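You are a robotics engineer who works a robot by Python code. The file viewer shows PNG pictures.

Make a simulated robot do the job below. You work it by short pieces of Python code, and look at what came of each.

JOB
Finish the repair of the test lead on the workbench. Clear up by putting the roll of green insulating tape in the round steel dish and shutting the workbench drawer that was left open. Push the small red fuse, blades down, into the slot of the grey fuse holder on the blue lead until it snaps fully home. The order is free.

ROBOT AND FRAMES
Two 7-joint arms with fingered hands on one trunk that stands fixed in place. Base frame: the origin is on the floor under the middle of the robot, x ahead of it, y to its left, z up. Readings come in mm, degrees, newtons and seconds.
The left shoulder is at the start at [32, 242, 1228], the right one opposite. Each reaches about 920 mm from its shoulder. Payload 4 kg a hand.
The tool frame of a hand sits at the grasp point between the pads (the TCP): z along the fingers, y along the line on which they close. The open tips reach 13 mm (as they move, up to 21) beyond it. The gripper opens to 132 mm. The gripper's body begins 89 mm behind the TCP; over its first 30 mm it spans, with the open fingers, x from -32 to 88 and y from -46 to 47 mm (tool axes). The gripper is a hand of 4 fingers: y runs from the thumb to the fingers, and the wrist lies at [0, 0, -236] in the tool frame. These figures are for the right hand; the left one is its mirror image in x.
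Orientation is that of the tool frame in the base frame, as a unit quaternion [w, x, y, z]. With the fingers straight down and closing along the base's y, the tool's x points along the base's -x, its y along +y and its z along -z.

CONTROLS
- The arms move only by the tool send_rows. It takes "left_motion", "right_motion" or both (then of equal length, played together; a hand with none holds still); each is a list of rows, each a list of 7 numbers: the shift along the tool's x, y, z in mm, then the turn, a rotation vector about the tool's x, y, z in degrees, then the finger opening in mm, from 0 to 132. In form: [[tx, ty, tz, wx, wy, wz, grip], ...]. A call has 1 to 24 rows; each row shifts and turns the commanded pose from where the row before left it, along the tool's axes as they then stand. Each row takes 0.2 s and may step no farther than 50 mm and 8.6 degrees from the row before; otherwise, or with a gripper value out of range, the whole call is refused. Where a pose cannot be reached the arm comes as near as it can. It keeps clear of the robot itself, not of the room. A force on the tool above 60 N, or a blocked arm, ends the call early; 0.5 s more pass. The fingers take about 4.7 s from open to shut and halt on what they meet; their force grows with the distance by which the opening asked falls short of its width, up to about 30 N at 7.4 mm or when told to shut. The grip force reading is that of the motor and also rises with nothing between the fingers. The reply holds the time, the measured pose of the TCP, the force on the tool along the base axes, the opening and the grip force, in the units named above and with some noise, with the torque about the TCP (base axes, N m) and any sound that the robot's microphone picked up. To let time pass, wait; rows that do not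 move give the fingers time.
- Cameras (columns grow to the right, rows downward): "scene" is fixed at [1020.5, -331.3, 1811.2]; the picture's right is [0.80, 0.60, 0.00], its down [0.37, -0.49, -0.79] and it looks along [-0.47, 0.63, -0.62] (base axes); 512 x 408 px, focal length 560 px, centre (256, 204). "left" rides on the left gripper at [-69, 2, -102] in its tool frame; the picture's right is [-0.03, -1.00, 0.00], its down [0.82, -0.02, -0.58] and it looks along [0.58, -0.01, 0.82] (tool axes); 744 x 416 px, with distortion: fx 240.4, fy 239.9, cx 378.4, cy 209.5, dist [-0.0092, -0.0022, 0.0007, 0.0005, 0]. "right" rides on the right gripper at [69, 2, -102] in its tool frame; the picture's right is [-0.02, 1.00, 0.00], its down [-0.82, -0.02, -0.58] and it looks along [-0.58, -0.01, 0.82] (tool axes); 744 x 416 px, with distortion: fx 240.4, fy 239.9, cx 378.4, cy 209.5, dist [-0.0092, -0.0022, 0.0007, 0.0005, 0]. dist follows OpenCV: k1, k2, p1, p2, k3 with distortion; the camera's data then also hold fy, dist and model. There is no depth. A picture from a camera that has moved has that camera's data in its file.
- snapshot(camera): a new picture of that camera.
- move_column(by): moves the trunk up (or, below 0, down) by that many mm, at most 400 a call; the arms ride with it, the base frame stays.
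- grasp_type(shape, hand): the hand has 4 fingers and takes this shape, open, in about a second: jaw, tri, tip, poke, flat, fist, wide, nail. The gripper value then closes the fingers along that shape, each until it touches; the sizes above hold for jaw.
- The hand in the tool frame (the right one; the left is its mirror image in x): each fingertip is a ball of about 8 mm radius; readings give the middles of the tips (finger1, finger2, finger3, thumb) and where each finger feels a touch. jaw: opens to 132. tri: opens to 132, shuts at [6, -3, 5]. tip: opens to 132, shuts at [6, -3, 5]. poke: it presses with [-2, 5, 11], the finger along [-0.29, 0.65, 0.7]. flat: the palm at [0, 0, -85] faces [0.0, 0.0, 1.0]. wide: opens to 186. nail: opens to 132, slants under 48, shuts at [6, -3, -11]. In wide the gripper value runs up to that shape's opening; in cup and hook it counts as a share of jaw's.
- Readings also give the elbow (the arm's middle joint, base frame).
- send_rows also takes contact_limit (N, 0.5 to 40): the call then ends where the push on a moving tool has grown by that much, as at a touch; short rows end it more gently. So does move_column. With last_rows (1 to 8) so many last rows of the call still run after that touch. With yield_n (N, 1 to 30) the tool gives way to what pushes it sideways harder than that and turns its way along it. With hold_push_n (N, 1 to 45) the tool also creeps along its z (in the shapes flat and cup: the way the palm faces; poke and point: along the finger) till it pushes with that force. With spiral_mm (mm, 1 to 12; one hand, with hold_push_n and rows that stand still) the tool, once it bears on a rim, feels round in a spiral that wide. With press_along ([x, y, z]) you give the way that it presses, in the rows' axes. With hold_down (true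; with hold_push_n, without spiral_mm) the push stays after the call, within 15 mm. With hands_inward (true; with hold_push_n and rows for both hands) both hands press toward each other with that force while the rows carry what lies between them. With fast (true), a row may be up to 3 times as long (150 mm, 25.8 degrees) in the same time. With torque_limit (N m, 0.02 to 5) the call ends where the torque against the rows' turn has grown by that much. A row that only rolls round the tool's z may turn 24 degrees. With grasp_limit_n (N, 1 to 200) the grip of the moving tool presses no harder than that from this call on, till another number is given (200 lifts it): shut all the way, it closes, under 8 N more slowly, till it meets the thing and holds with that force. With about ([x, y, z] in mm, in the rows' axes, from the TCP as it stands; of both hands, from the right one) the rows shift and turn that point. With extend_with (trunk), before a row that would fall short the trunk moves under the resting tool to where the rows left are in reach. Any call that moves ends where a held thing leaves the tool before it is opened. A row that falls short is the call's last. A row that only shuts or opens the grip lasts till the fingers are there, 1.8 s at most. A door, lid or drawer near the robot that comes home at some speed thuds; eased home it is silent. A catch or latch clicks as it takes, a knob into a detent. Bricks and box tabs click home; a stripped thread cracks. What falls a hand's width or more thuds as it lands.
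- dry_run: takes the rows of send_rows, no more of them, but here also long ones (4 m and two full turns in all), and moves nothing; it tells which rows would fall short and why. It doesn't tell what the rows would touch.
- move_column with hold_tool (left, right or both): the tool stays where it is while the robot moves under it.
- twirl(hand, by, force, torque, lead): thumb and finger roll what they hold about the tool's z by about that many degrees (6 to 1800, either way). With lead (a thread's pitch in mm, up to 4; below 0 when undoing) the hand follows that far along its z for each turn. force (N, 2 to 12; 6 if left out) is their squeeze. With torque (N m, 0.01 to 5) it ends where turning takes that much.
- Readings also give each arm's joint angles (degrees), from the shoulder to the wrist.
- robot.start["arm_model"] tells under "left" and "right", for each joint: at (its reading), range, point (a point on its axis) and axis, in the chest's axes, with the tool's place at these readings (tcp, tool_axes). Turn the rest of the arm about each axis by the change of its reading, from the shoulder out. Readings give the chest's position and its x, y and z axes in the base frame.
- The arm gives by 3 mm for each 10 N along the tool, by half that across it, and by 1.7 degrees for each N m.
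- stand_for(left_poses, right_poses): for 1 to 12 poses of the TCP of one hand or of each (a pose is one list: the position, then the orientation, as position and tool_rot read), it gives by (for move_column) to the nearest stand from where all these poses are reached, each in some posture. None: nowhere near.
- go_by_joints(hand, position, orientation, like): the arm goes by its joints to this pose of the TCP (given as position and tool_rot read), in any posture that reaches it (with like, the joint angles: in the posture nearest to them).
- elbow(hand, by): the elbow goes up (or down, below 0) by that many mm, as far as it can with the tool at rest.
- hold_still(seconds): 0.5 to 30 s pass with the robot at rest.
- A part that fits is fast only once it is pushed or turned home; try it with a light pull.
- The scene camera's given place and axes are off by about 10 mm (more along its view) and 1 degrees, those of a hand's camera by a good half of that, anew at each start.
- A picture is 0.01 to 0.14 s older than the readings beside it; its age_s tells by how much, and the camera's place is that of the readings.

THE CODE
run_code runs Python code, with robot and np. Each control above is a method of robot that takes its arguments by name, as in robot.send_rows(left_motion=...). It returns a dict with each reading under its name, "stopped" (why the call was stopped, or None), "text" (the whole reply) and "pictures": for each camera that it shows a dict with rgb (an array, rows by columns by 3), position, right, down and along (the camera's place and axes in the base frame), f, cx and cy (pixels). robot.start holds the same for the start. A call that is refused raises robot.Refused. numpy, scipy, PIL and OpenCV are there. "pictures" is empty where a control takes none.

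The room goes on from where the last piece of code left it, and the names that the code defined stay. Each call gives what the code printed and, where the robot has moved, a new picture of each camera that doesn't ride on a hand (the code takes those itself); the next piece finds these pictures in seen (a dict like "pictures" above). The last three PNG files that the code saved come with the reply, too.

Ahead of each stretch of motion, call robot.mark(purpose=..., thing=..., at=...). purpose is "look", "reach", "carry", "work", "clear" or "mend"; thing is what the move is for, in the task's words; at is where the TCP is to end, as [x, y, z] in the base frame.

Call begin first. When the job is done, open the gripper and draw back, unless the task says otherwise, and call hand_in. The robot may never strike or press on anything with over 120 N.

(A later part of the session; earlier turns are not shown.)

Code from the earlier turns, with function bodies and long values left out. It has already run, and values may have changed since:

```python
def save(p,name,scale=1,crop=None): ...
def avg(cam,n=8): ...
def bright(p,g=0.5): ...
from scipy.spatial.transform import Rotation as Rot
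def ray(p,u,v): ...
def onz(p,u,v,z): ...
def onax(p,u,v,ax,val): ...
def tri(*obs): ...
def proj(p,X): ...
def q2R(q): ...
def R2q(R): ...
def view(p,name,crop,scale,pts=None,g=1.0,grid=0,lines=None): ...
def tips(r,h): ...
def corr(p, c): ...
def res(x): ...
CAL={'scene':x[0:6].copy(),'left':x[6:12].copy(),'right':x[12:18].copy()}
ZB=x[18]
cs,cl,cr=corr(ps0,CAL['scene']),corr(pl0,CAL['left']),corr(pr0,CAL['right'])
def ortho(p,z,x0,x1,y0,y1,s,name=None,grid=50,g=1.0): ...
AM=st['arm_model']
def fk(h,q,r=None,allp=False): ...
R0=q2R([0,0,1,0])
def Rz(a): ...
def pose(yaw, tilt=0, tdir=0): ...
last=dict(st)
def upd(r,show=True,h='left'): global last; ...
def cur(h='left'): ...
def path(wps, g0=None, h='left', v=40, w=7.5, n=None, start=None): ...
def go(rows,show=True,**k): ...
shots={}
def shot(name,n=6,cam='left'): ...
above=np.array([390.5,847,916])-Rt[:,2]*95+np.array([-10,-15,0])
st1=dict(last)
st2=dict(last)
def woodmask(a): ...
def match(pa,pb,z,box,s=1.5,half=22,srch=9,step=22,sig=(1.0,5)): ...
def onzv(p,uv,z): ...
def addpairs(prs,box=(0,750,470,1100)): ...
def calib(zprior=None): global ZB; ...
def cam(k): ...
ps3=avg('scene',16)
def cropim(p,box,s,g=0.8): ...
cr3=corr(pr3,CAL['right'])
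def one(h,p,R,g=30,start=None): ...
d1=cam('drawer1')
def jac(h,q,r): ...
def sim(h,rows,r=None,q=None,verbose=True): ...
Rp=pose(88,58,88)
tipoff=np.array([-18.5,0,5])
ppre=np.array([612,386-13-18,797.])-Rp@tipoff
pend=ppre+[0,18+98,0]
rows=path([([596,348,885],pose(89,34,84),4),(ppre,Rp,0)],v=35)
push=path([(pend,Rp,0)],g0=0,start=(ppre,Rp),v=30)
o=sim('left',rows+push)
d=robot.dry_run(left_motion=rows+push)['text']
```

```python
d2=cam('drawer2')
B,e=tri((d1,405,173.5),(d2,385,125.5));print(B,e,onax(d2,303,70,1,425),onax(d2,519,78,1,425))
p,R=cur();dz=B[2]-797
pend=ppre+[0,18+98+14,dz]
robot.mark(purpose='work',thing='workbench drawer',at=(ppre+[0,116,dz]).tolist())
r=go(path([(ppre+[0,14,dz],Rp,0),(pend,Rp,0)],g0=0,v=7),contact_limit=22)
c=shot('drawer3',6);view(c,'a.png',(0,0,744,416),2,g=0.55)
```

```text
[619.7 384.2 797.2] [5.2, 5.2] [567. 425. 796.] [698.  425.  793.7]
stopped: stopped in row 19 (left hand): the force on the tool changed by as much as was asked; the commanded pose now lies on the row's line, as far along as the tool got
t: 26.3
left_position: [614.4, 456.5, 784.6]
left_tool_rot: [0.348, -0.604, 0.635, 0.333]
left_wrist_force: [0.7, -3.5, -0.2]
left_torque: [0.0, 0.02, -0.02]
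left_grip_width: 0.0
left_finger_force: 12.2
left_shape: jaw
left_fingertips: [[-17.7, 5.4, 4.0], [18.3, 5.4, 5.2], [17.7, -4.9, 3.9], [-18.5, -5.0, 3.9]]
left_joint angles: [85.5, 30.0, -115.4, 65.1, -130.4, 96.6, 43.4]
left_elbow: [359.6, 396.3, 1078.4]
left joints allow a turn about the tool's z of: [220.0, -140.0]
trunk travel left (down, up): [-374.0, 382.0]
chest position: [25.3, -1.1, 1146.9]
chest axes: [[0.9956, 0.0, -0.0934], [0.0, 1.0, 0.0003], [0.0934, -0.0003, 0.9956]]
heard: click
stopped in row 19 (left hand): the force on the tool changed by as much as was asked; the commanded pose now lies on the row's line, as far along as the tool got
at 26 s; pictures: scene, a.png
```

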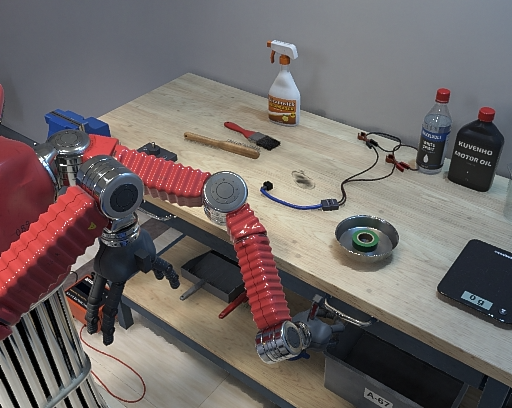

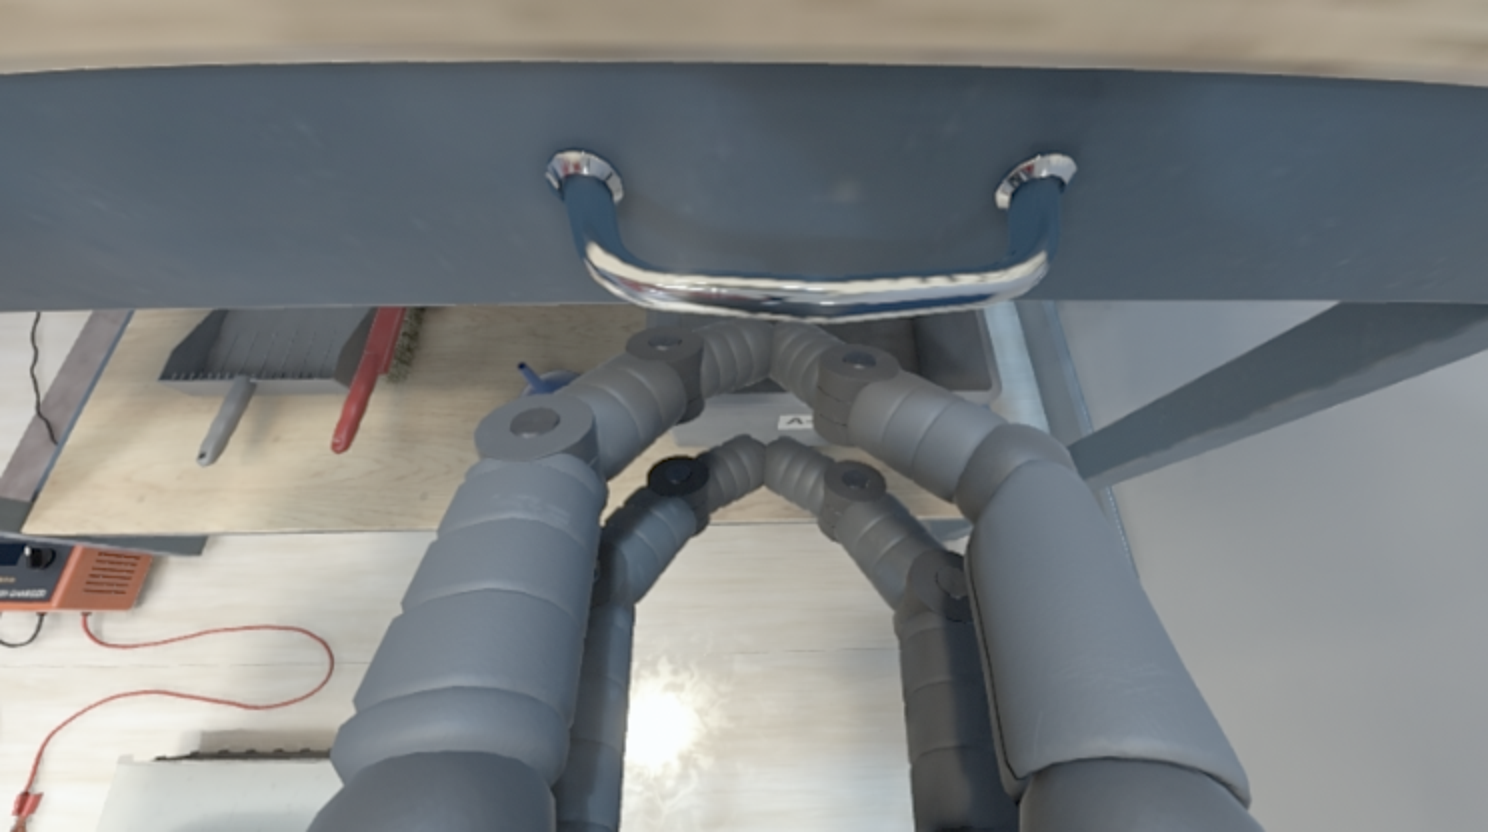

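```python
d3=cam('drawer3');ps4=corr(avg('scene',12),CAL['scene'])
print('feet',onz(d3,292,89,795),onz(d3,518,91,795),'bottom edge',onz(d3,378,151.5,742.8),onz(d2,378,136.5,742.8))
ortho(cr3,0,250,1100,-1000,300,0.8,'a.png',100,0.8)
ortho(cam('low'),0,-500,600,-600,600,0.9,'b.png',100,0.8)
for nm,a,b in [('top front left',(716,512),(707,575)),('top front right',(72,517),None),('bottom front left',(741,254),(739,265)),('bottom front right',(465,261),(445,272)),('top back left',(737,716),(735,777)),('low handle L',(714,267),(711,280)),('low handle R',(430,277),(407,291)),('top handle L',(671,443),(657,496))]:
    if b: print(nm,tri((cr,a[0]/2,a[1]/2),(cr3,b[0]/2,b[1]/2)))
for xx in (720,740,760): print(xx,[onax(cr3,u/2,v/2,0,xx).round() for u,v in ((739,265),(445,272),(707,575),(711,280))], [onax(d1,u/2,v/2,0,xx).round() for u,v in ((787,720),(800,515))])
ortho(ps4,ZB+10,-200,250,650,1000,3,'c.png',50,0.8);
```

```text
feet [565.4 526.  795. ] [695.2 524.4 795. ] bottom edge [614.9 520.3 742.8] [612.6 420.5 742.8]
top front left (array([781.9, -15.1, 939. ]), [2.2, 2.2])
bottom front left (array([725.3,  -8.4, 196.3]), [2.4, 2.4])
bottom front right (array([ 698.9, -590.1,  281.2]), [2.0, 2.0])
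top back left (array([1217.6,  -11.5,  958.4]), [0.9, 0.9])
low handle L (array([724. , -61.4, 290. ]), [1.3, 1.3])
low handle R (array([ 707.6, -625.6,  357.3]), [0.9, 0.9])
top handle L (array([718.9, -60.9, 898. ]), [1.5, 1.5])
720 [array([720., -10., 211.]), array([ 720., -640.,  207.]), array([720.,  -8., 985.]), array([720., -61., 300.])] [array([ 720., -629.,  345.]), array([720., -74., 319.])]
740 [array([740., -13., 147.]), array([ 740., -683.,  143.]), array([740., -11., 970.]), array([740., -68., 242.])] [array([ 740., -778.,  246.]), array([ 740., -147.,  217.])]
760 [array([760., -16.,  83.]), array([ 760., -726.,   79.]), array([760., -14., 955.]), array([760., -74., 184.])] [array([ 760., -927.,  148.]), array([ 760., -221.,  115.])]
at 26 s; pictures: a.png, b.png, c.png
```

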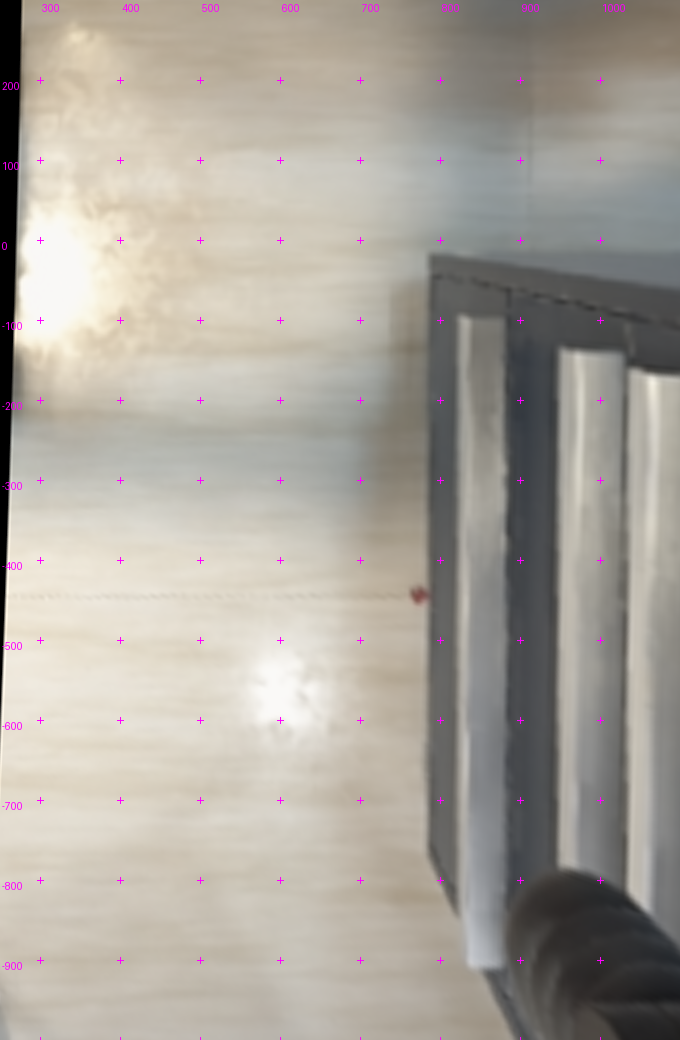

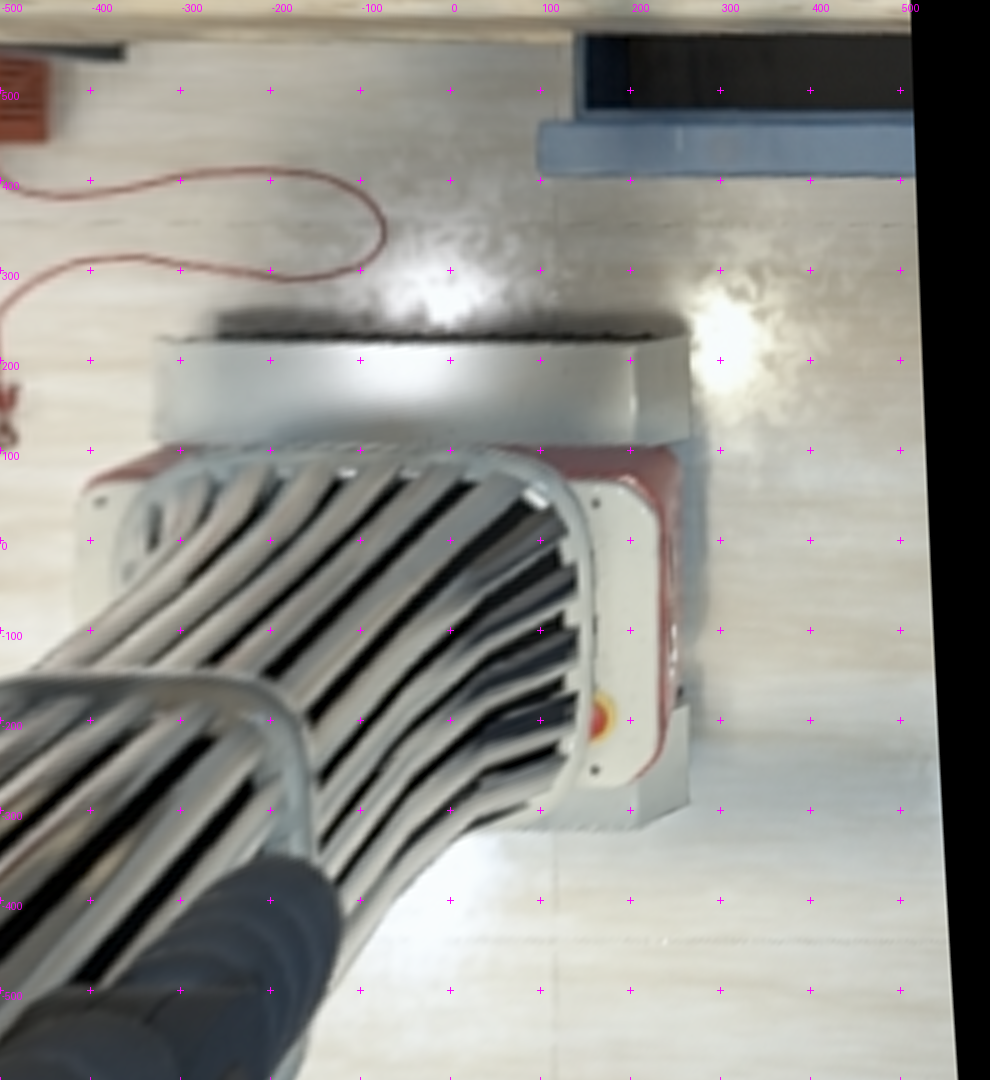

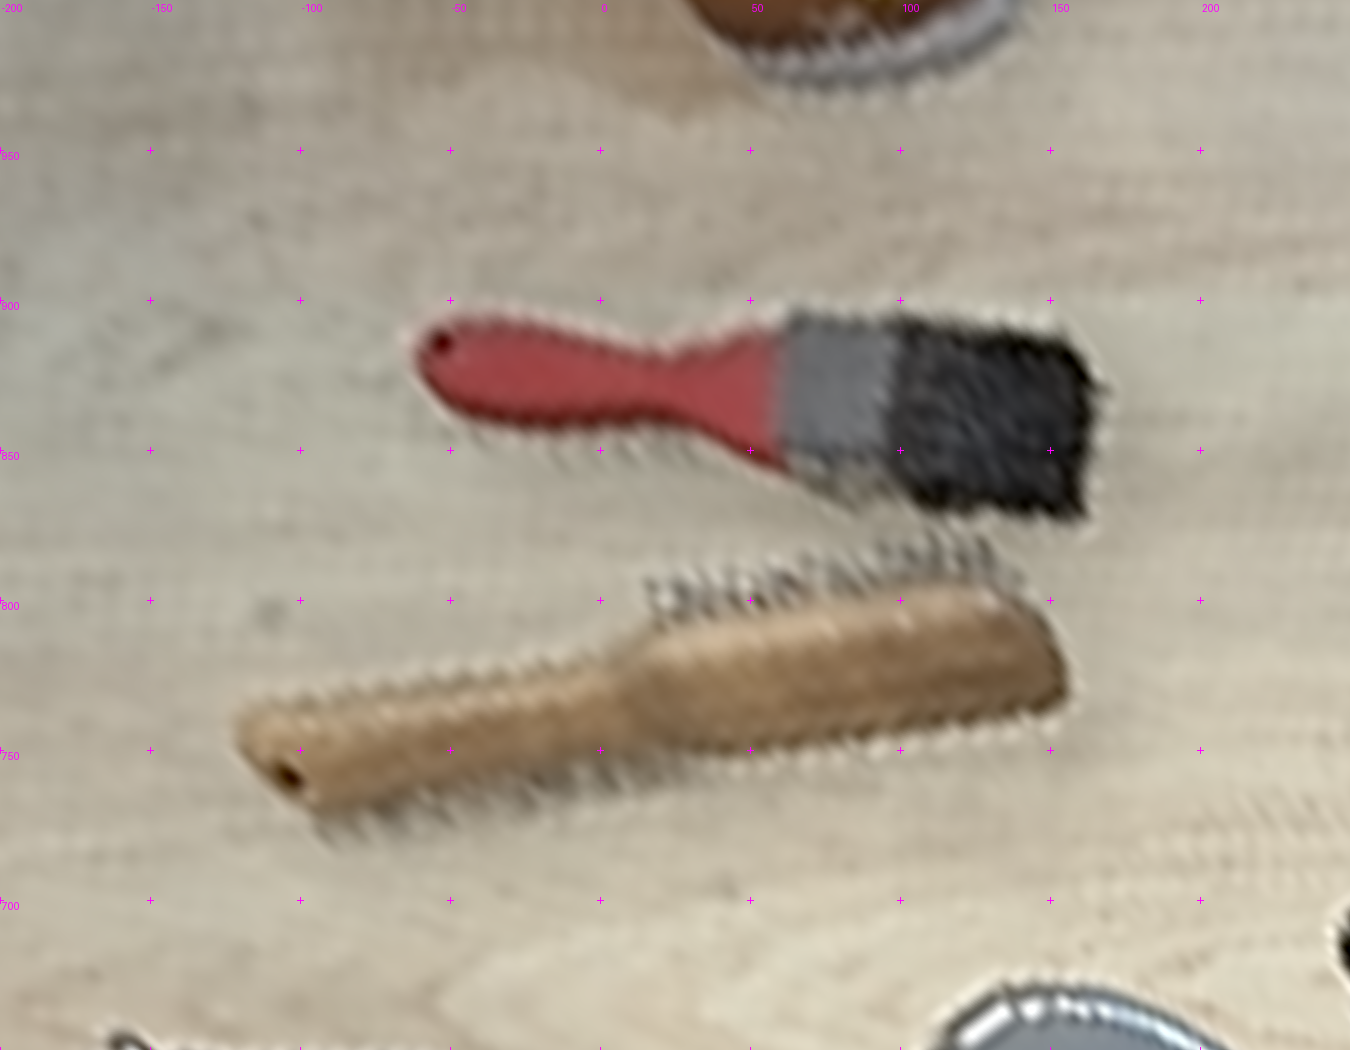

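```python
import re
def reach_ok(P_,h='right',yaw=-16):
    t_=np.degrees(np.arctan2(np.hypot(P_[0]-150,P_[1]+242),790-P_[2]))
    t=robot.dry_run(right_motion=one('right',P_,pose(yaw,t_,-18)))['text']
    m=re.search(r'trunk moved by (-?[\d.]+)',t);return float(m.group(1)) if m else None
for z_ in (-40,12,80,150):
    lo,hi=450,850;by=None
    for i in range(7):
        m=(lo+hi)/2;b=reach_ok([m,-242-(m-150)*0.323,z_])
        if b is not None: lo=m;by=b
        else: hi=m
    print(z_,lo,by)
```

```text
-40 537.5 -350.0
12 625.0 -350.0
80 712.5 -350.0
150 784.375 -350.0
at 26 s; pictures: scene
```

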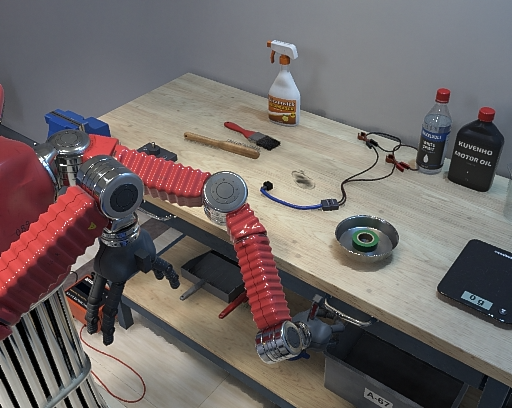

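```python
p,R=cur()
pa=np.array([42,866,985.]);Ra=pose(-4)
rows=path([(p+[-4,-55,8],pose(88,55,88),5),([565,385,900],pose(84,30,84),20),([460,460,1010],pose(66,9,70),35),([230,700,1025],pose(30,2,70),50),(pa,Ra,54)],g0=0,v=41)
o=sim('left',rows)
d=robot.dry_run(left_motion=rows[:24])['text'];print(len(rows),d)
print('bottle',tri((cs,285,125.5),(cam('start'),160/2,425/2)),'vise top',tri((corr(ps3,CAL['scene']),243/3,378/3),(cam('start'),707/2,725/2)))
```

```text
[  86.   29. -115.   66. -129.   98.   44.] elbow [ 361.  386. 1079.] err 0.0
[  86.   27. -113.   67. -128.  101.   46.] elbow [ 366.  375. 1081.] err 0.0
[  89.   31. -110.   74. -125.  100.   45.] elbow [ 359.  399. 1099.] err 0.0
[  93.   38. -106.   84. -120.  101.   44.] elbow [ 342.  434. 1125.] err 0.0
[  97.   44. -102.   91. -114.  101.   41.] elbow [ 319.  466. 1147.] err 0.0
[ 100.   50.  -99.   97. -109.  101.   37.] elbow [ 293.  494. 1161.] err 0.0
[ 103.   57.  -96.  102. -104.  102.   30.] elbow [ 259.  523. 1173.] err 0.0
[107.  65. -93. 106. -98. 103.  21.] elbow [ 219.  549. 1180.] err 0.0
[109.  72. -91. 107. -93. 103.  11.] elbow [ 179.  568. 1178.] err 0.0
[110.  78. -90. 109. -91. 104.   3.] elbow [ 143.  581. 1172.] err 0.0
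[111.  84. -89. 111. -90. 105.  -6.] elbow [ 108.  590. 1165.] err 0.0
[112.  90. -88. 111. -90. 106. -16.] elbow [  74.  595. 1156.] err 0.0
[113.  95. -87. 110. -90. 108. -27.] elbow [  41.  596. 1147.] err 0.0
[113. 100. -86. 108. -91. 110. -38.] elbow [  12.  595. 1138.] err 0.0
[114. 104. -85. 105. -92. 112. -50.] elbow [ -12.  591. 1131.] err 0.0
[114. 108. -83. 102. -94. 113. -62.] elbow [ -31.  587. 1125.] err 0.0
[114. 110. -82.  97. -95. 115. -75.] elbow [ -46.  583. 1121.] err 0.0
[112. 113. -80.  93. -97. 115. -87.] elbow [ -61.  579. 1120.] err 0.0
[ 111.  115.  -78.   88.  -99.  115. -101.] elbow [ -73.  575. 1119.] err 0.0
[ 110.  116.  -77.   82. -101.  114. -114.] elbow [ -82.  572. 1120.] err 0.0
[ 109.  117.  -77.   75. -103.  112. -127.] elbow [ -87.  570. 1123.] err 0.0
[ 107.  117.  -76.   67. -105.  110. -141.] elbow [ -87.  570. 1128.] err 0.0
[ 105.  116.  -75.   60. -106.  108. -151.] elbow [ -83.  572. 1132.] err 0.0
[ 105.  115.  -75.   56. -107.  107. -156.] elbow [ -80.  573. 1135.] err 0.0
24 every row is in reach
left fingertips at the last pose, as now bent (base frame): [[56.0, 866.0, 982.0], [20.0, 868.0, 981.0], [20.0, 858.0, 982.0], [56.0, 856.0, 982.0]]
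bottle (array([133.1, 944.1, 934.6]), [0.2, 0.2]) vise top (array([-252.7,  474.3, 1010.8]), [6.9, 6.9])
at 26 s; pictures: scene
```

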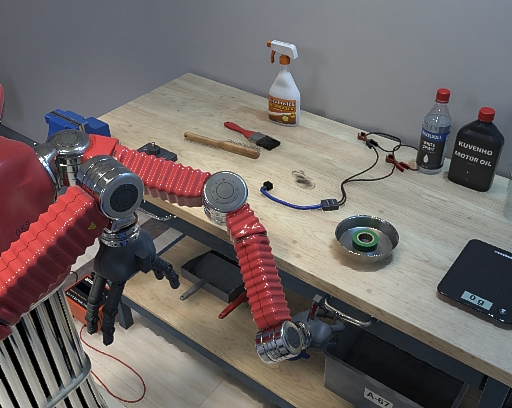

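```python
print('nozzle',onz(cs,268,43,1135),'neck',onax(cs,284.5,60,1,1012))
robot.mark(purpose='reach',thing='paint brush, to sweep the small red fuse into reach',at=[45,868,914])
go(rows)
c=shot('above_brush',8);view(c,'a.png',(0,0,744,416),2,g=0.8)
```

```text
nozzle [ -13.1 1051.9 1135. ] neck [  79.6 1012.  1114.8]
stopped: None
t: 31.5
left_position: [36.3, 860.6, 987.2]
left_tool_rot: [0.003, 0.033, 0.999, 0.002]
left_wrist_force: [-0.1, -0.4, 1.0]
left_torque: [0.01, 0.0, 0.02]
left_grip_width: 52.0
left_finger_force: 0.0
left_shape: jaw
left_fingertips: [[-17.9, 33.7, 5.5], [17.8, 34.9, 5.7], [18.2, -33.2, 5.4], [-18.2, -33.5, 4.5]]
left_joint angles: [83.8, 119.7, -75.6, 58.9, -87.3, 96.5, -153.6]
left_elbow: [-102.3, 566.0, 1184.3]
left joints allow a turn about the tool's z of: [10.0, -320.0]
trunk travel left (down, up): [-374.0, 382.0]
chest position: [24.7, 0.4, 1147.1]
chest axes: [[0.9958, -0.0001, -0.0917], [0.0, 1.0, -0.0002], [0.0917, 0.0002, 0.9958]]
at 32 s; pictures: scene, a.png
```

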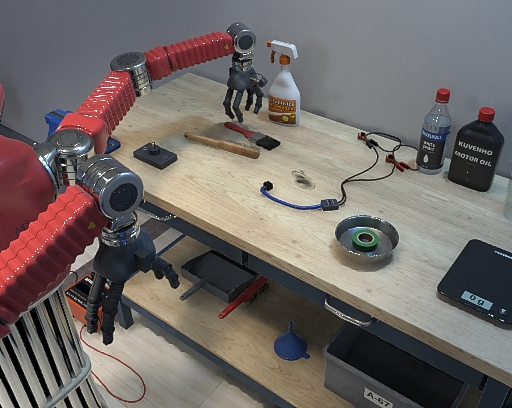

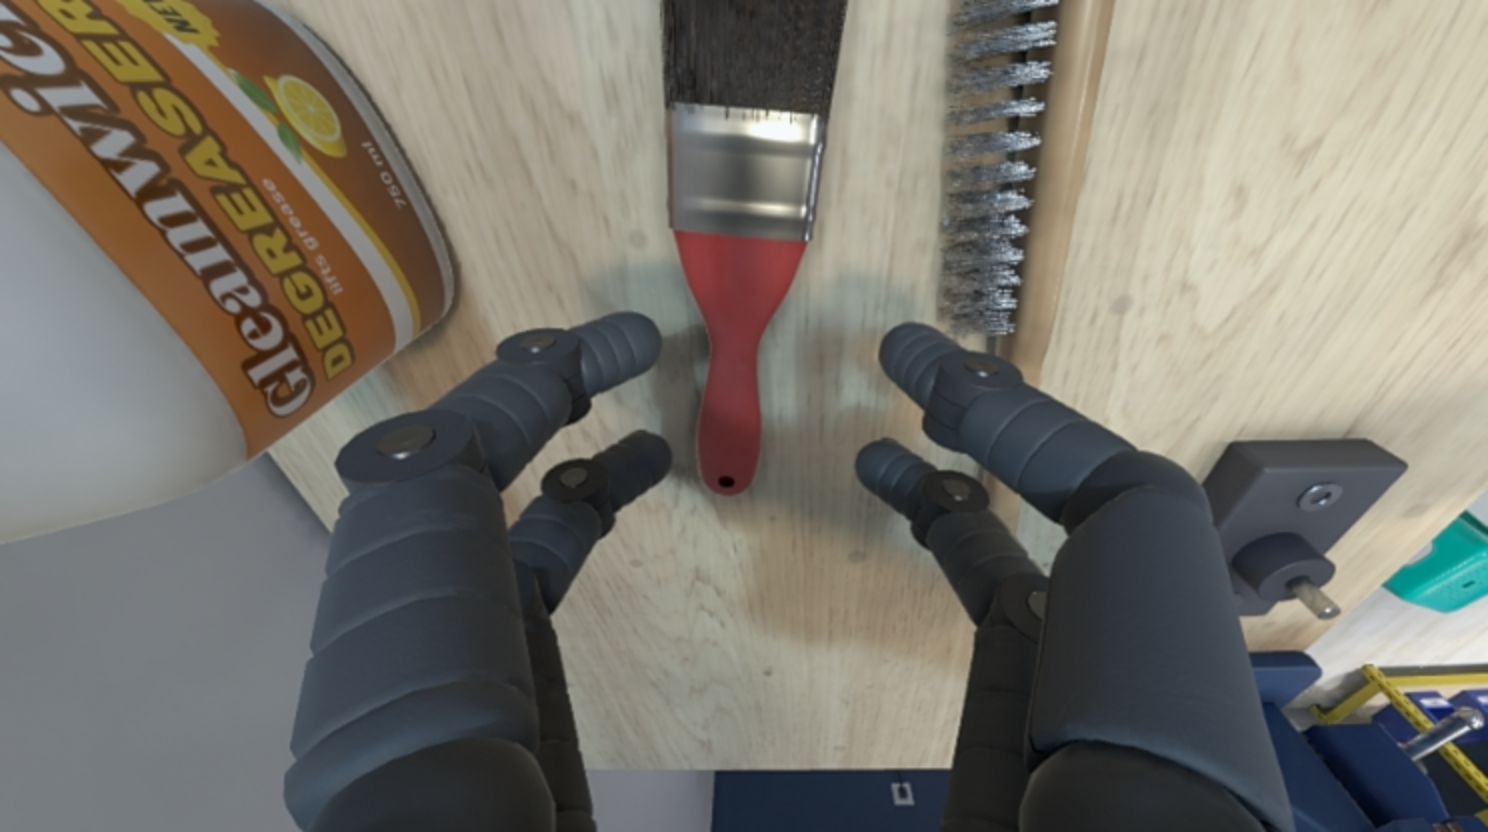

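```python
addpairs([('start','above_brush'),('low','above_brush'),('above_tape','above_brush'),('above_tape','above_dish'),('above_dish','in_dish'),('low','above_dish'),('above_tape','tape_grip')],box=(-200,750,470,1100))
calib()
ab=cam('above_brush')
print('hole',tri((ab,726.5/2,481/2),(cam('above_tape'),227/2,698/2)))
print('ferrule corner',tri((ab,818/2,114/2),(cam('low'),241/2,505/2)),tri((ab,672/2,103/2),(cam('low'),181/2,498/2)))
ortho(ab,ZB+13,-90,170,750,930,5.5,'a.png',10,0.7);ortho(cam('low'),ZB+13,-90,170,750,930,5.5,'b.png',10,0.6);
```

```text
start above_brush 9
low above_brush 7
above_tape above_brush 32
above_tape above_dish 73
above_dish in_dish 14
low above_dish 58
above_tape tape_grip 63
cost 100.06365222223718 1340 [-0.19, 0.18, -0.62, -3.49, -3.32, 0.5, 899.59] [0.03, 0.03, 0.04, 0.25, 0.31, 0.54, 0.6]
above_brush [0.0, 0.01, 0.02, 0.25, -0.01, -0.83]
above_dish [-0.02, 0.03, -0.0, 0.29, 0.53, 0.26]
above_tape [-0.01, -0.06, 0.01, -0.14, -1.09, 1.16]
in_dish [-0.02, -0.03, -0.03, -0.32, 0.33, -0.53]
low [0.04, 0.02, 0.03, -0.26, -0.25, 0.17]
start [0.01, -0.04, -0.03, 0.62, 0.03, -0.22]
tape_grip [0.03, -0.02, -0.0, -1.04, 0.12, -0.28]
hole (array([-49.9, 881.3, 913.3]), [0.2, 0.2])
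ferrule corner (array([ 99. , 843.2, 913.8]), [1.1, 1.1]) (array([104.2, 887.8, 914.4]), [0.3, 0.3])
at 32 s; pictures: a.png, b.png
```

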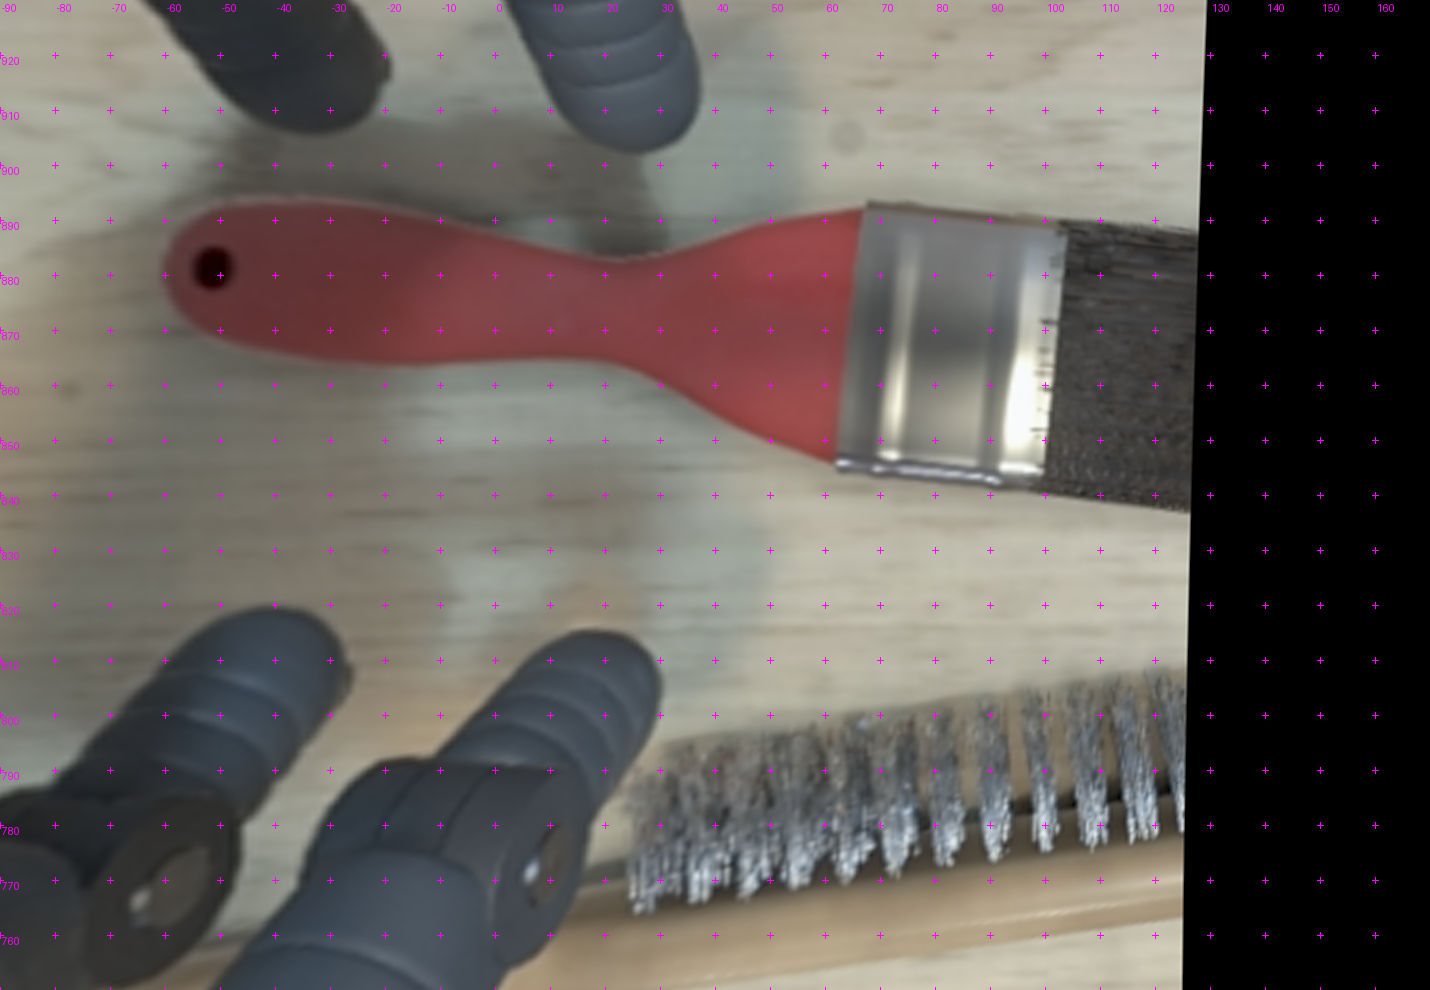

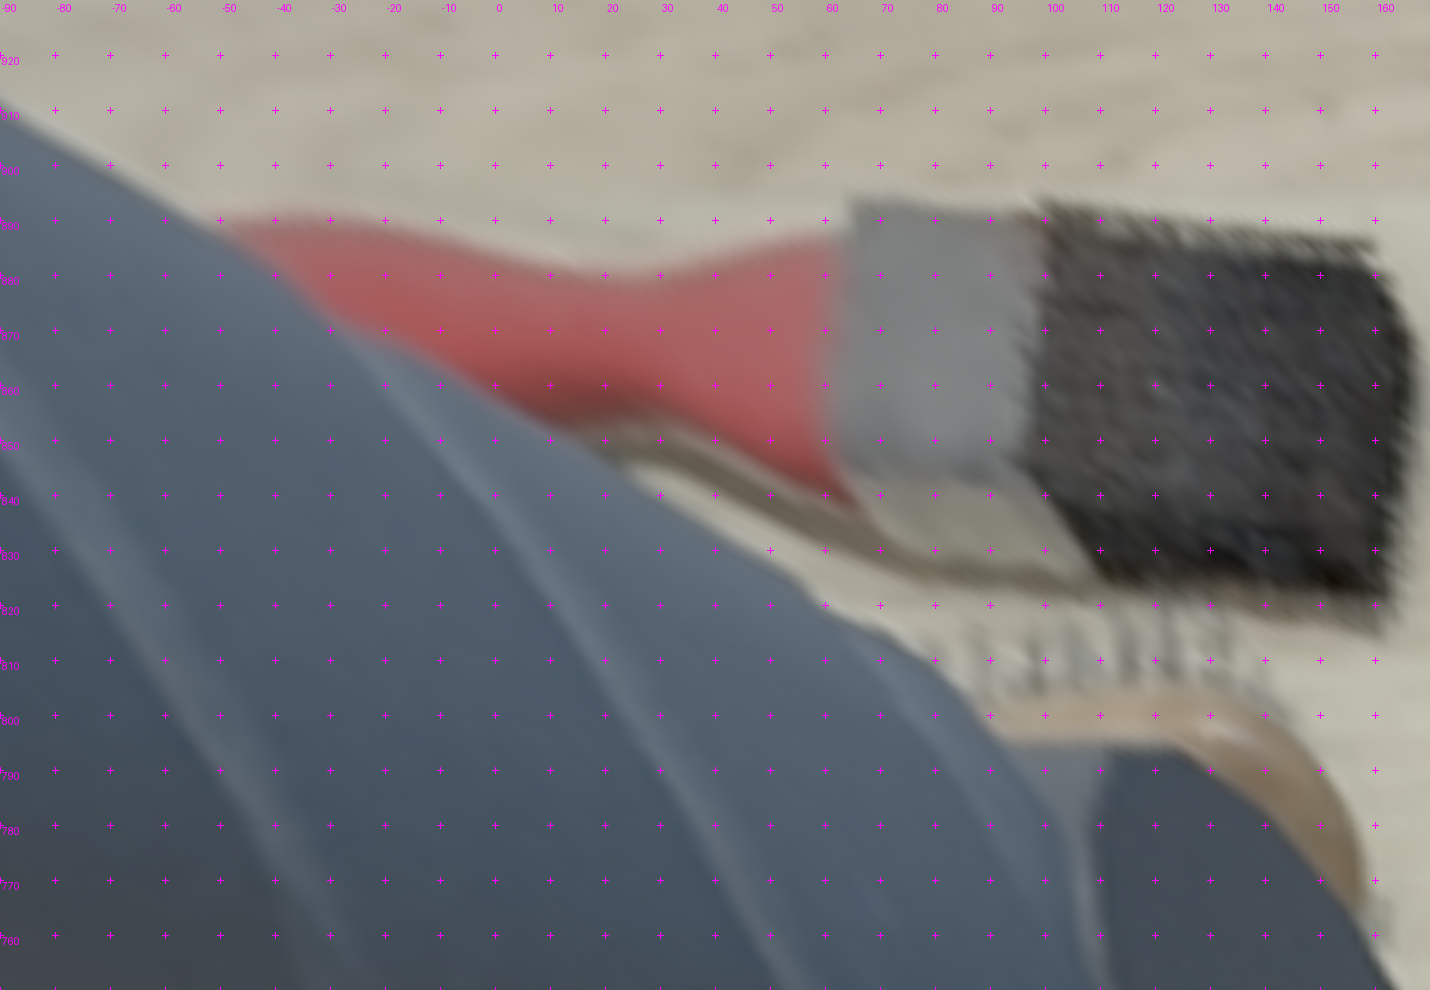

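```python
import ast
def cmd(h='left'):
    def T(row):
        t=robot.dry_run(**{h+'_motion':[row+[0,0,0,30]]})['text']
        return np.array(ast.literal_eval(re.search(r'base frame\): (\[\[.*\]\])',t).group(1))).mean(0)
    a=T([0,0,0]);X=T([2000,0,0])-a;Y=T([0,2000,0])-a
    M=np.stack([X,Y,np.cross(X,Y)/2000],1);U,_,Vt=np.linalg.svd(M);R=U@Vt
    return a-R@np.mean(last[h+'_fingertips'],0),R
pc,Rc=cmd();print(pc,cur()[0],np.degrees(Rot.from_matrix(Rc@cur()[1].T).as_rotvec()))
Rb=pose(-6.1);pb=np.array([78,867.5,915.0])
robot.mark(purpose='reach',thing='paint brush, to sweep the small red fuse into reach',at=pb.tolist())
r=go(path([(pb+[-3,0,30],Rb,58),(pb+[0,0,5],Rb,58)],start=(pc,Rc),v=22),False)
p,R=cur();print(p)
e=pb-p
r=go([[*(R.T@e/2),0,0,0,58]]*2,contact_limit=2.5)
r=go([[0,0,0,0,0,0,30]],grasp_limit_n=15)
c=shot('brush_grip',6);view(c,'a.png',(0,0,744,416),2,g=0.8)
```

```text
Traceback (most recent call last):
  File "code31", line 10, in <module>
    pc,Rc=cmd();print(pc,cur()[0],np.degrees(Rot.from_matrix(Rc@cur()[1].T).as_rotvec()))
          ~~~^^
  File "code31", line 7, in cmd
    a=T([0,0,0]);X=T([2000,0,0])-a;Y=T([0,2000,0])-a
                   ~^^^^^^^^^^^^
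  File "code31", line 5, in T
    t=robot.dry_run(**{h+'_motion':[row+[0,0,0,30]]})['text']
      ~~~~~~~~~~~~~^^^^^^^^^^^^^^^^^^^^^^^^^^^^^^^^^^
Refused: 2000 is not a number from -1500 to 1500
at 32 s; pictures: scene
```

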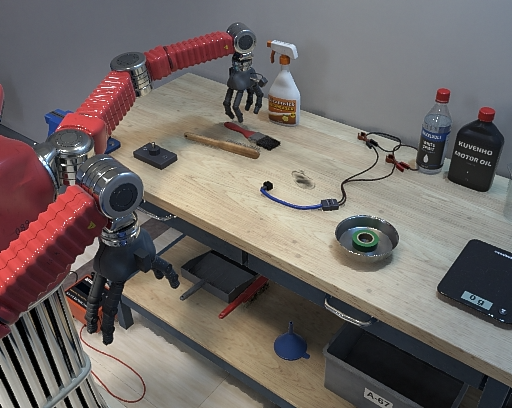

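```python
def cmd(h='left'):
    def T(row):
        t=robot.dry_run(**{h+'_motion':[row+[0,0,0,30]]})['text']
        return np.array(ast.literal_eval(re.search(r'base frame\): (\[\[.*\]\])',t).group(1))).mean(0)
    a=T([0,0,0]);X=T([1000,0,0])-a;Y=T([0,1000,0])-a
    M=np.stack([X,Y,np.cross(X,Y)/1000],1);U,_,Vt=np.linalg.svd(M);R=U@Vt
    return a-R@np.mean(last[h+'_fingertips'],0),R
pc,Rc=cmd();print(pc,cur()[0],np.degrees(Rot.from_matrix(Rc@cur()[1].T).as_rotvec()))
assert np.linalg.norm(pc-cur()[0])<4
Rb=pose(-6.1);pb=np.array([78,867.5,915.0])
robot.mark(purpose='reach',thing='paint brush, to sweep the small red fuse into reach',at=pb.tolist())
r=go(path([(pb+[-3,0,30],Rb,58),(pb+[0,0,5],Rb,58)],start=(pc,Rc),v=22),False)
p,R=cur();print(p)
e=pb-p
r=go([[*(R.T@e/2),0,0,0,58]]*2,contact_limit=2.5)
r=go([[0,0,0,0,0,0,30]],grasp_limit_n=15)
c=shot('brush_grip',6);view(c,'a.png',(0,0,744,416),2,g=0.8)
```

```text
[ 37.9 861.5 986. ] [ 36.3 860.6 987.2] [0.1 0.2 0.1]
[ 76.7 867.6 920.9]
stopped: None
t: 33.9
left_position: [78.8, 866.7, 916.0]
left_tool_rot: [-0.001, 0.052, 0.999, 0.001]
left_wrist_force: [-0.9, 0.7, 0.0]
left_torque: [0.01, -0.02, 0.01]
left_grip_width: 56.7
left_finger_force: 0.0
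left_shape: jaw
left_fingertips: [[-17.8, 35.4, 5.6], [17.5, 36.5, 6.2], [17.5, -35.7, 5.3], [-18.3, -37.1, 4.6]]
left_joint angles: [88.1, 114.6, -87.8, 57.8, -85.3, 87.8, -152.8]
left_elbow: [-74.5, 576.8, 1163.6]
left joints allow a turn about the tool's z of: [20.0, -320.0]
trunk travel left (down, up): [-374.0, 382.0]
chest position: [23.5, -0.0, 1146.7]
chest axes: [[0.9957, 0.0, -0.0927], [0.0, 1.0, -0.0001], [0.0927, 0.0001, 0.9957]]
stopped: None
t: 35.0
left_position: [78.6, 866.7, 916.0]
left_tool_rot: [-0.001, 0.052, 0.999, 0.001]
left_wrist_force: [-0.2, 0.6, -0.8]
left_mean force: [0.16, 0.12, -0.08]
left_torque: [0.01, -0.03, 0.01]
left_grip_width: 44.5
left_finger_force: 15.0
left_shape: jaw
left_fingertips: [[-17.4, 31.0, 4.8], [17.9, 29.2, 4.9], [18.2, -27.7, 4.7], [-17.9, -29.6, 4.9]]
left_touch: [[-17.6, 26.2, 4.8], [16.2, 24.3, 5.9], [16.7, -24.1, 4.6], [-17.6, -24.4, 5.0]]
left_joint angles: [88.1, 114.6, -87.8, 57.8, -85.3, 87.8, -152.8]
left_elbow: [-74.5, 576.8, 1163.6]
left joints allow a turn about the tool's z of: [20.0, -320.0]
trunk travel left (down, up): [-374.0, 382.0]
chest position: [23.5, -0.0, 1146.7]
chest axes: [[0.9957, 0.0, -0.0927], [0.0, 1.0, 0.0], [0.0927, 0.0, 0.9957]]
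at 35 s; pictures: scene, a.png
```

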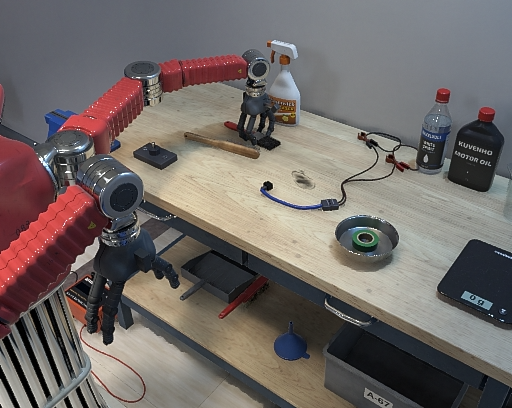

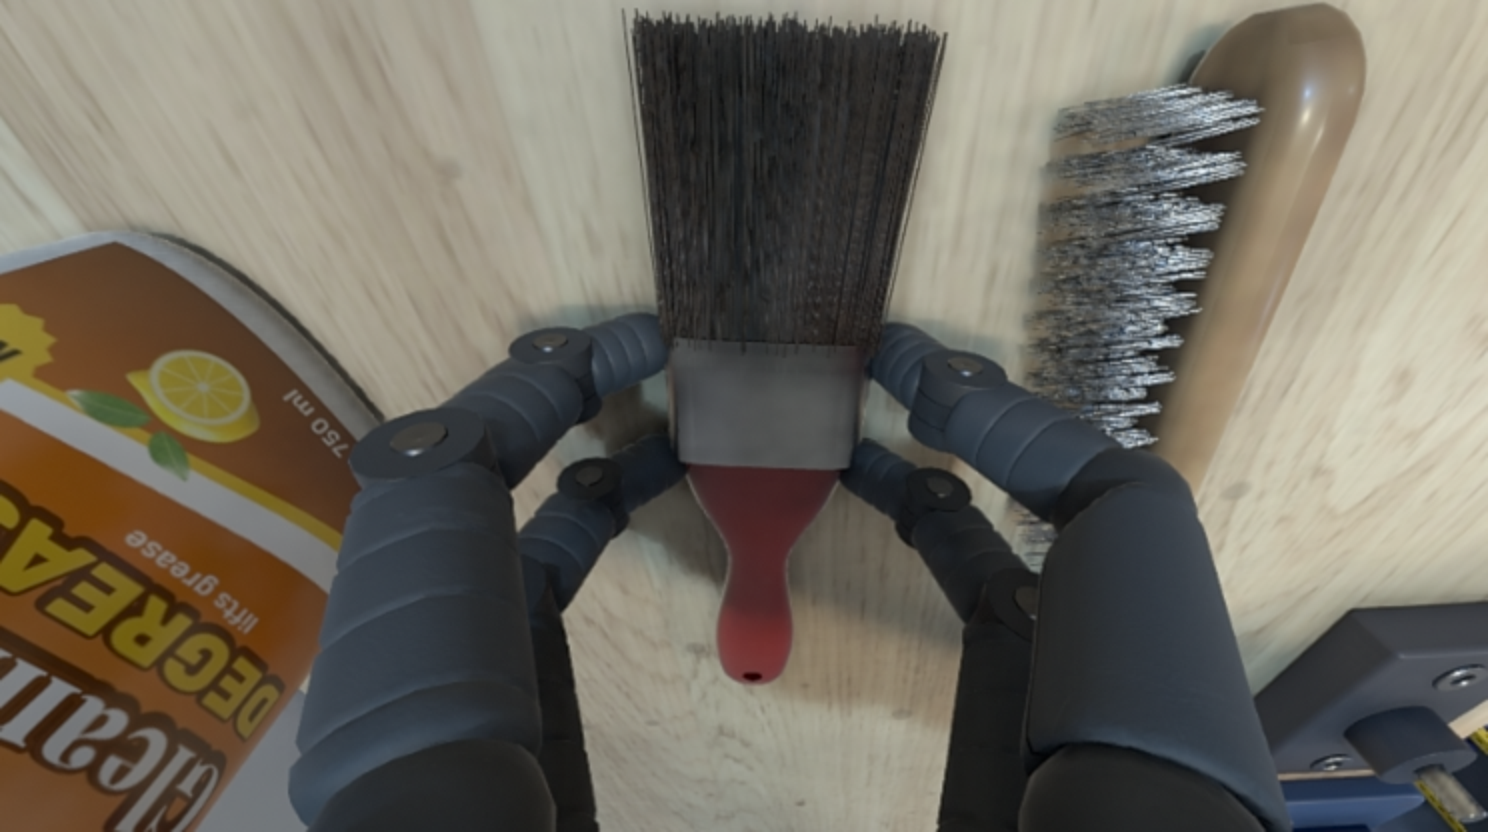

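```python
pB0,RB0=cur()
# brush frame: origin on the axis at the handle's belly, x toward the bristles, z up
RBr=Rz(-6.1);pBr=np.array([-30,879.0,ZB+7.5])
bl=RB0.T@(pBr-pB0);Rbl=RB0.T@RBr;print('belly in left tool',bl)
def frame(z,x):
    z=np.array(z,float);z/=np.linalg.norm(z);x=np.array(x,float);x=x-z*(x@z);x/=np.linalg.norm(x);return np.stack([x,np.cross(z,x),z],1)
RLh=pose(105,40,-75);PH=np.array([480,60,1000.]);pLh=PH-RLh@bl
RRh=np.stack([np.cross(-RLh[:,2],-RLh[:,0]),-RLh[:,2],-RLh[:,0]],1)
pRh=PH-RRh@np.array([6,-3,5.]);pRpre=pRh-RRh[:,2]*70
print(pLh,RLh.round(2),pRh,RRh.round(2))
robot.mark(purpose='carry',thing='paint brush, to the right hand',at=pLh.tolist())
r=go([[0,0,-4,0,0,0,30],[0,0,-5,0,0,0,30]],contact_limit=6)
cL=cmd('left');cR=cmd('right')
rowsL=path([([82,858,965],pose(-4),30),([170,760,1020],pose(15),30),([380,450,1000],pose(70,15,-75),30),(pLh,RLh,30)],g0=30,start=cL,v=41)
rowsR=path([(pRpre,RRh,40)],h='right',start=cR,n=len(rowsL)-6)+[[0,0,0,0,0,0,40]]*6
print(len(rowsL));o=sim('left',rowsL,verbose=False);print(o[-1]);o=sim('right',rowsR,verbose=False);print(o[-1])
print(robot.dry_run(left_motion=rowsL[:24],right_motion=rowsR[:24])['text'])
c=shot('brush_lift',4);view(c,'a.png',(0,0,744,416),2,g=0.8)
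```

```text
belly in left tool [109.3   0.9   9.1]
[457.7 146.8 936.8] [[ 0.2 -1.   0.2]
 [-0.7 -0.3 -0.6]
 [ 0.6 -0.  -0.8]] [ 486.3   59.7 1005.5] [[-1.  -0.2 -0.2]
 [-0.3  0.6  0.7]
 [-0.   0.8 -0.6]]
stopped: None
t: 35.8
left_position: [80.0, 868.2, 923.0]
left_tool_rot: [-0.001, 0.052, 0.999, 0.001]
left_wrist_force: [-0.4, 0.6, 0.1]
left_torque: [-0.04, -0.04, -0.04]
left_grip_width: 44.5
left_finger_force: 14.7
left_shape: jaw
left_fingertips: [[-17.4, 31.0, 4.8], [17.9, 29.2, 4.9], [18.2, -27.7, 4.7], [-17.9, -29.6, 4.9]]
left_touch: [[-17.9, 26.4, 4.4], [16.1, 24.3, 5.4], [16.9, -24.8, 4.8], [-17.5, -24.9, 4.9]]
left_joint angles: [87.3, 114.6, -86.1, 57.8, -85.5, 88.8, -152.8]
left_elbow: [-74.1, 577.7, 1164.8]
left joints allow a turn about the tool's z of: [20.0, -320.0]
trunk travel left (down, up): [-374.0, 382.0]
chest position: [23.6, -0.0, 1146.7]
chest axes: [[0.9957, 0.0, -0.0928], [0.0, 1.0, -0.0001], [0.0928, 0.0001, 0.9957]]
23
(array([ 73.1,  64.2, -68.9, 123.1, -83.9,  58.3,  68.6]), array([ 213.5,  548.1, 1088.6]), np.float64(5.849555524500023e-09))
(array([ 73.1,  26.2, -47.4,  93.5, 105.6, -86. , -41.9]), array([ 353.6, -378.4, 1042.1]), np.float64(2.220446049250313e-14))
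every row is in reach
left fingertips at the last pose, as now bent (base frame): [[424.0, 149.0, 922.0], [433.0, 123.0, 945.0], [488.0, 137.0, 945.0], [483.0, 165.0, 922.0]]
right fingertips at the last pose, as now bent (base frame): [[468.0, 53.0, 1104.0], [503.0, 62.0, 1104.0], [528.0, -30.0, 991.0], [493.0, -39.0, 991.0]]
at 36 s; pictures: scene, a.png
```

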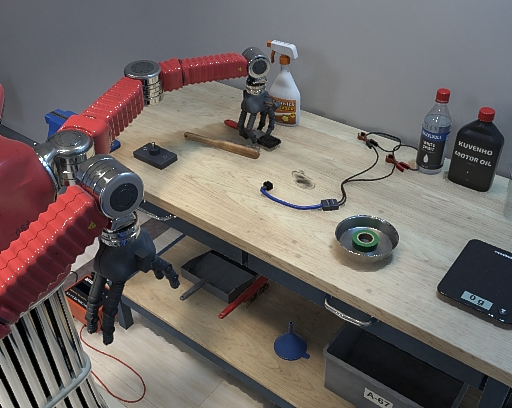

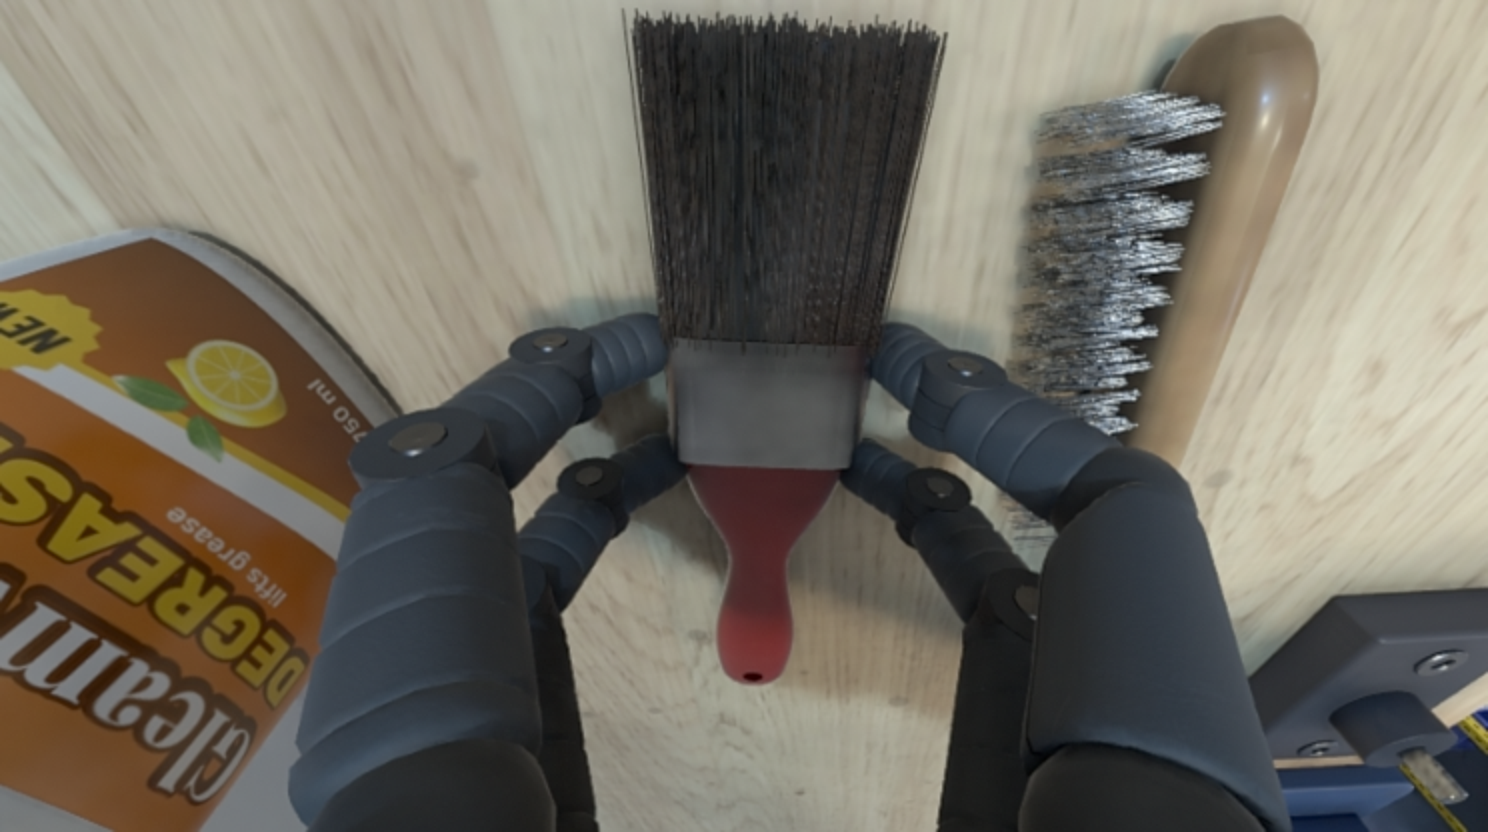

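```python
upd(robot.grasp_type(shape='tri',hand='right'),False)
rowsR=path([(pRpre,RRh,26)],h='right',g0=132,start=cR,n=len(rowsL)-3)+[[0,0,0,0,0,0,26]]*3
r=upd(robot.send_rows(left_motion=rowsL,right_motion=rowsR),False);print(r['text'])
c=shot('hand1',4);view(c,'a.png',(0,0,744,416),2,g=0.7)
def shotR(name,n=6):
    p=avg('right',n);p['tcp']=cur('right');p['tips']=last['right_fingertips'];shots[name]=p;return corr(p,CAL['right'])
c=shotR('Rhand1');view(c,'b.png',(0,0,744,416),2,g=0.7)
```

```text
t: 42.4
left_position: [457.8, 144.9, 936.6]
left_tool_rot: [0.211, 0.745, -0.572, 0.271]
left_wrist_force: [-0.1, 0.2, -0.5]
left_torque: [0.03, 0.0, -0.05]
left_grip_width: 44.5
left_finger_force: 15.1
left_shape: jaw
left_fingertips: [[-17.4, 31.0, 4.8], [17.9, 29.2, 4.9], [18.2, -27.7, 4.7], [-17.9, -29.6, 4.9]]
left_touch: [[-18.2, 25.8, 4.5], [16.0, 24.1, 4.9], [16.8, -24.2, 5.2], [-18.7, -24.9, 4.8]]
left_joint angles: [67.6, 63.2, -62.0, 123.5, -85.1, 61.0, 69.1]
left_elbow: [214.3, 544.3, 1073.1]
right_position: [498.3, 8.5, 1049.5]
right_tool_rot: [-0.057, -0.119, 0.899, 0.417]
right_wrist_force: [-0.1, 0.1, 1.0]
right_torque: [0.01, -0.01, -0.01]
right_grip_width: 25.7
right_finger_force: 0.0
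right_shape: tri
right_fingertips: [[18.0, 20.8, 5.5], [-18.1, 21.0, 4.7], [-18.1, -20.6, 4.6], [18.1, -20.6, 5.3]]
right_joint angles: [78.8, 29.9, -56.2, 93.6, 111.7, -80.1, -43.6]
right_elbow: [355.4, -396.8, 1072.8]
left joints allow a turn about the tool's z of: [240.0, -100.0]
right joints allow a turn about the tool's z of: [240.0, -130.0]
trunk travel left (down, up): [-374.0, 382.0]
chest position: [24.0, -0.1, 1146.2]
chest axes: [[0.9956, 0.0, -0.0934], [0.0, 1.0, 0.0], [0.0934, 0.0, 0.9956]]
at 42 s; pictures: scene, a.png, b.png
```

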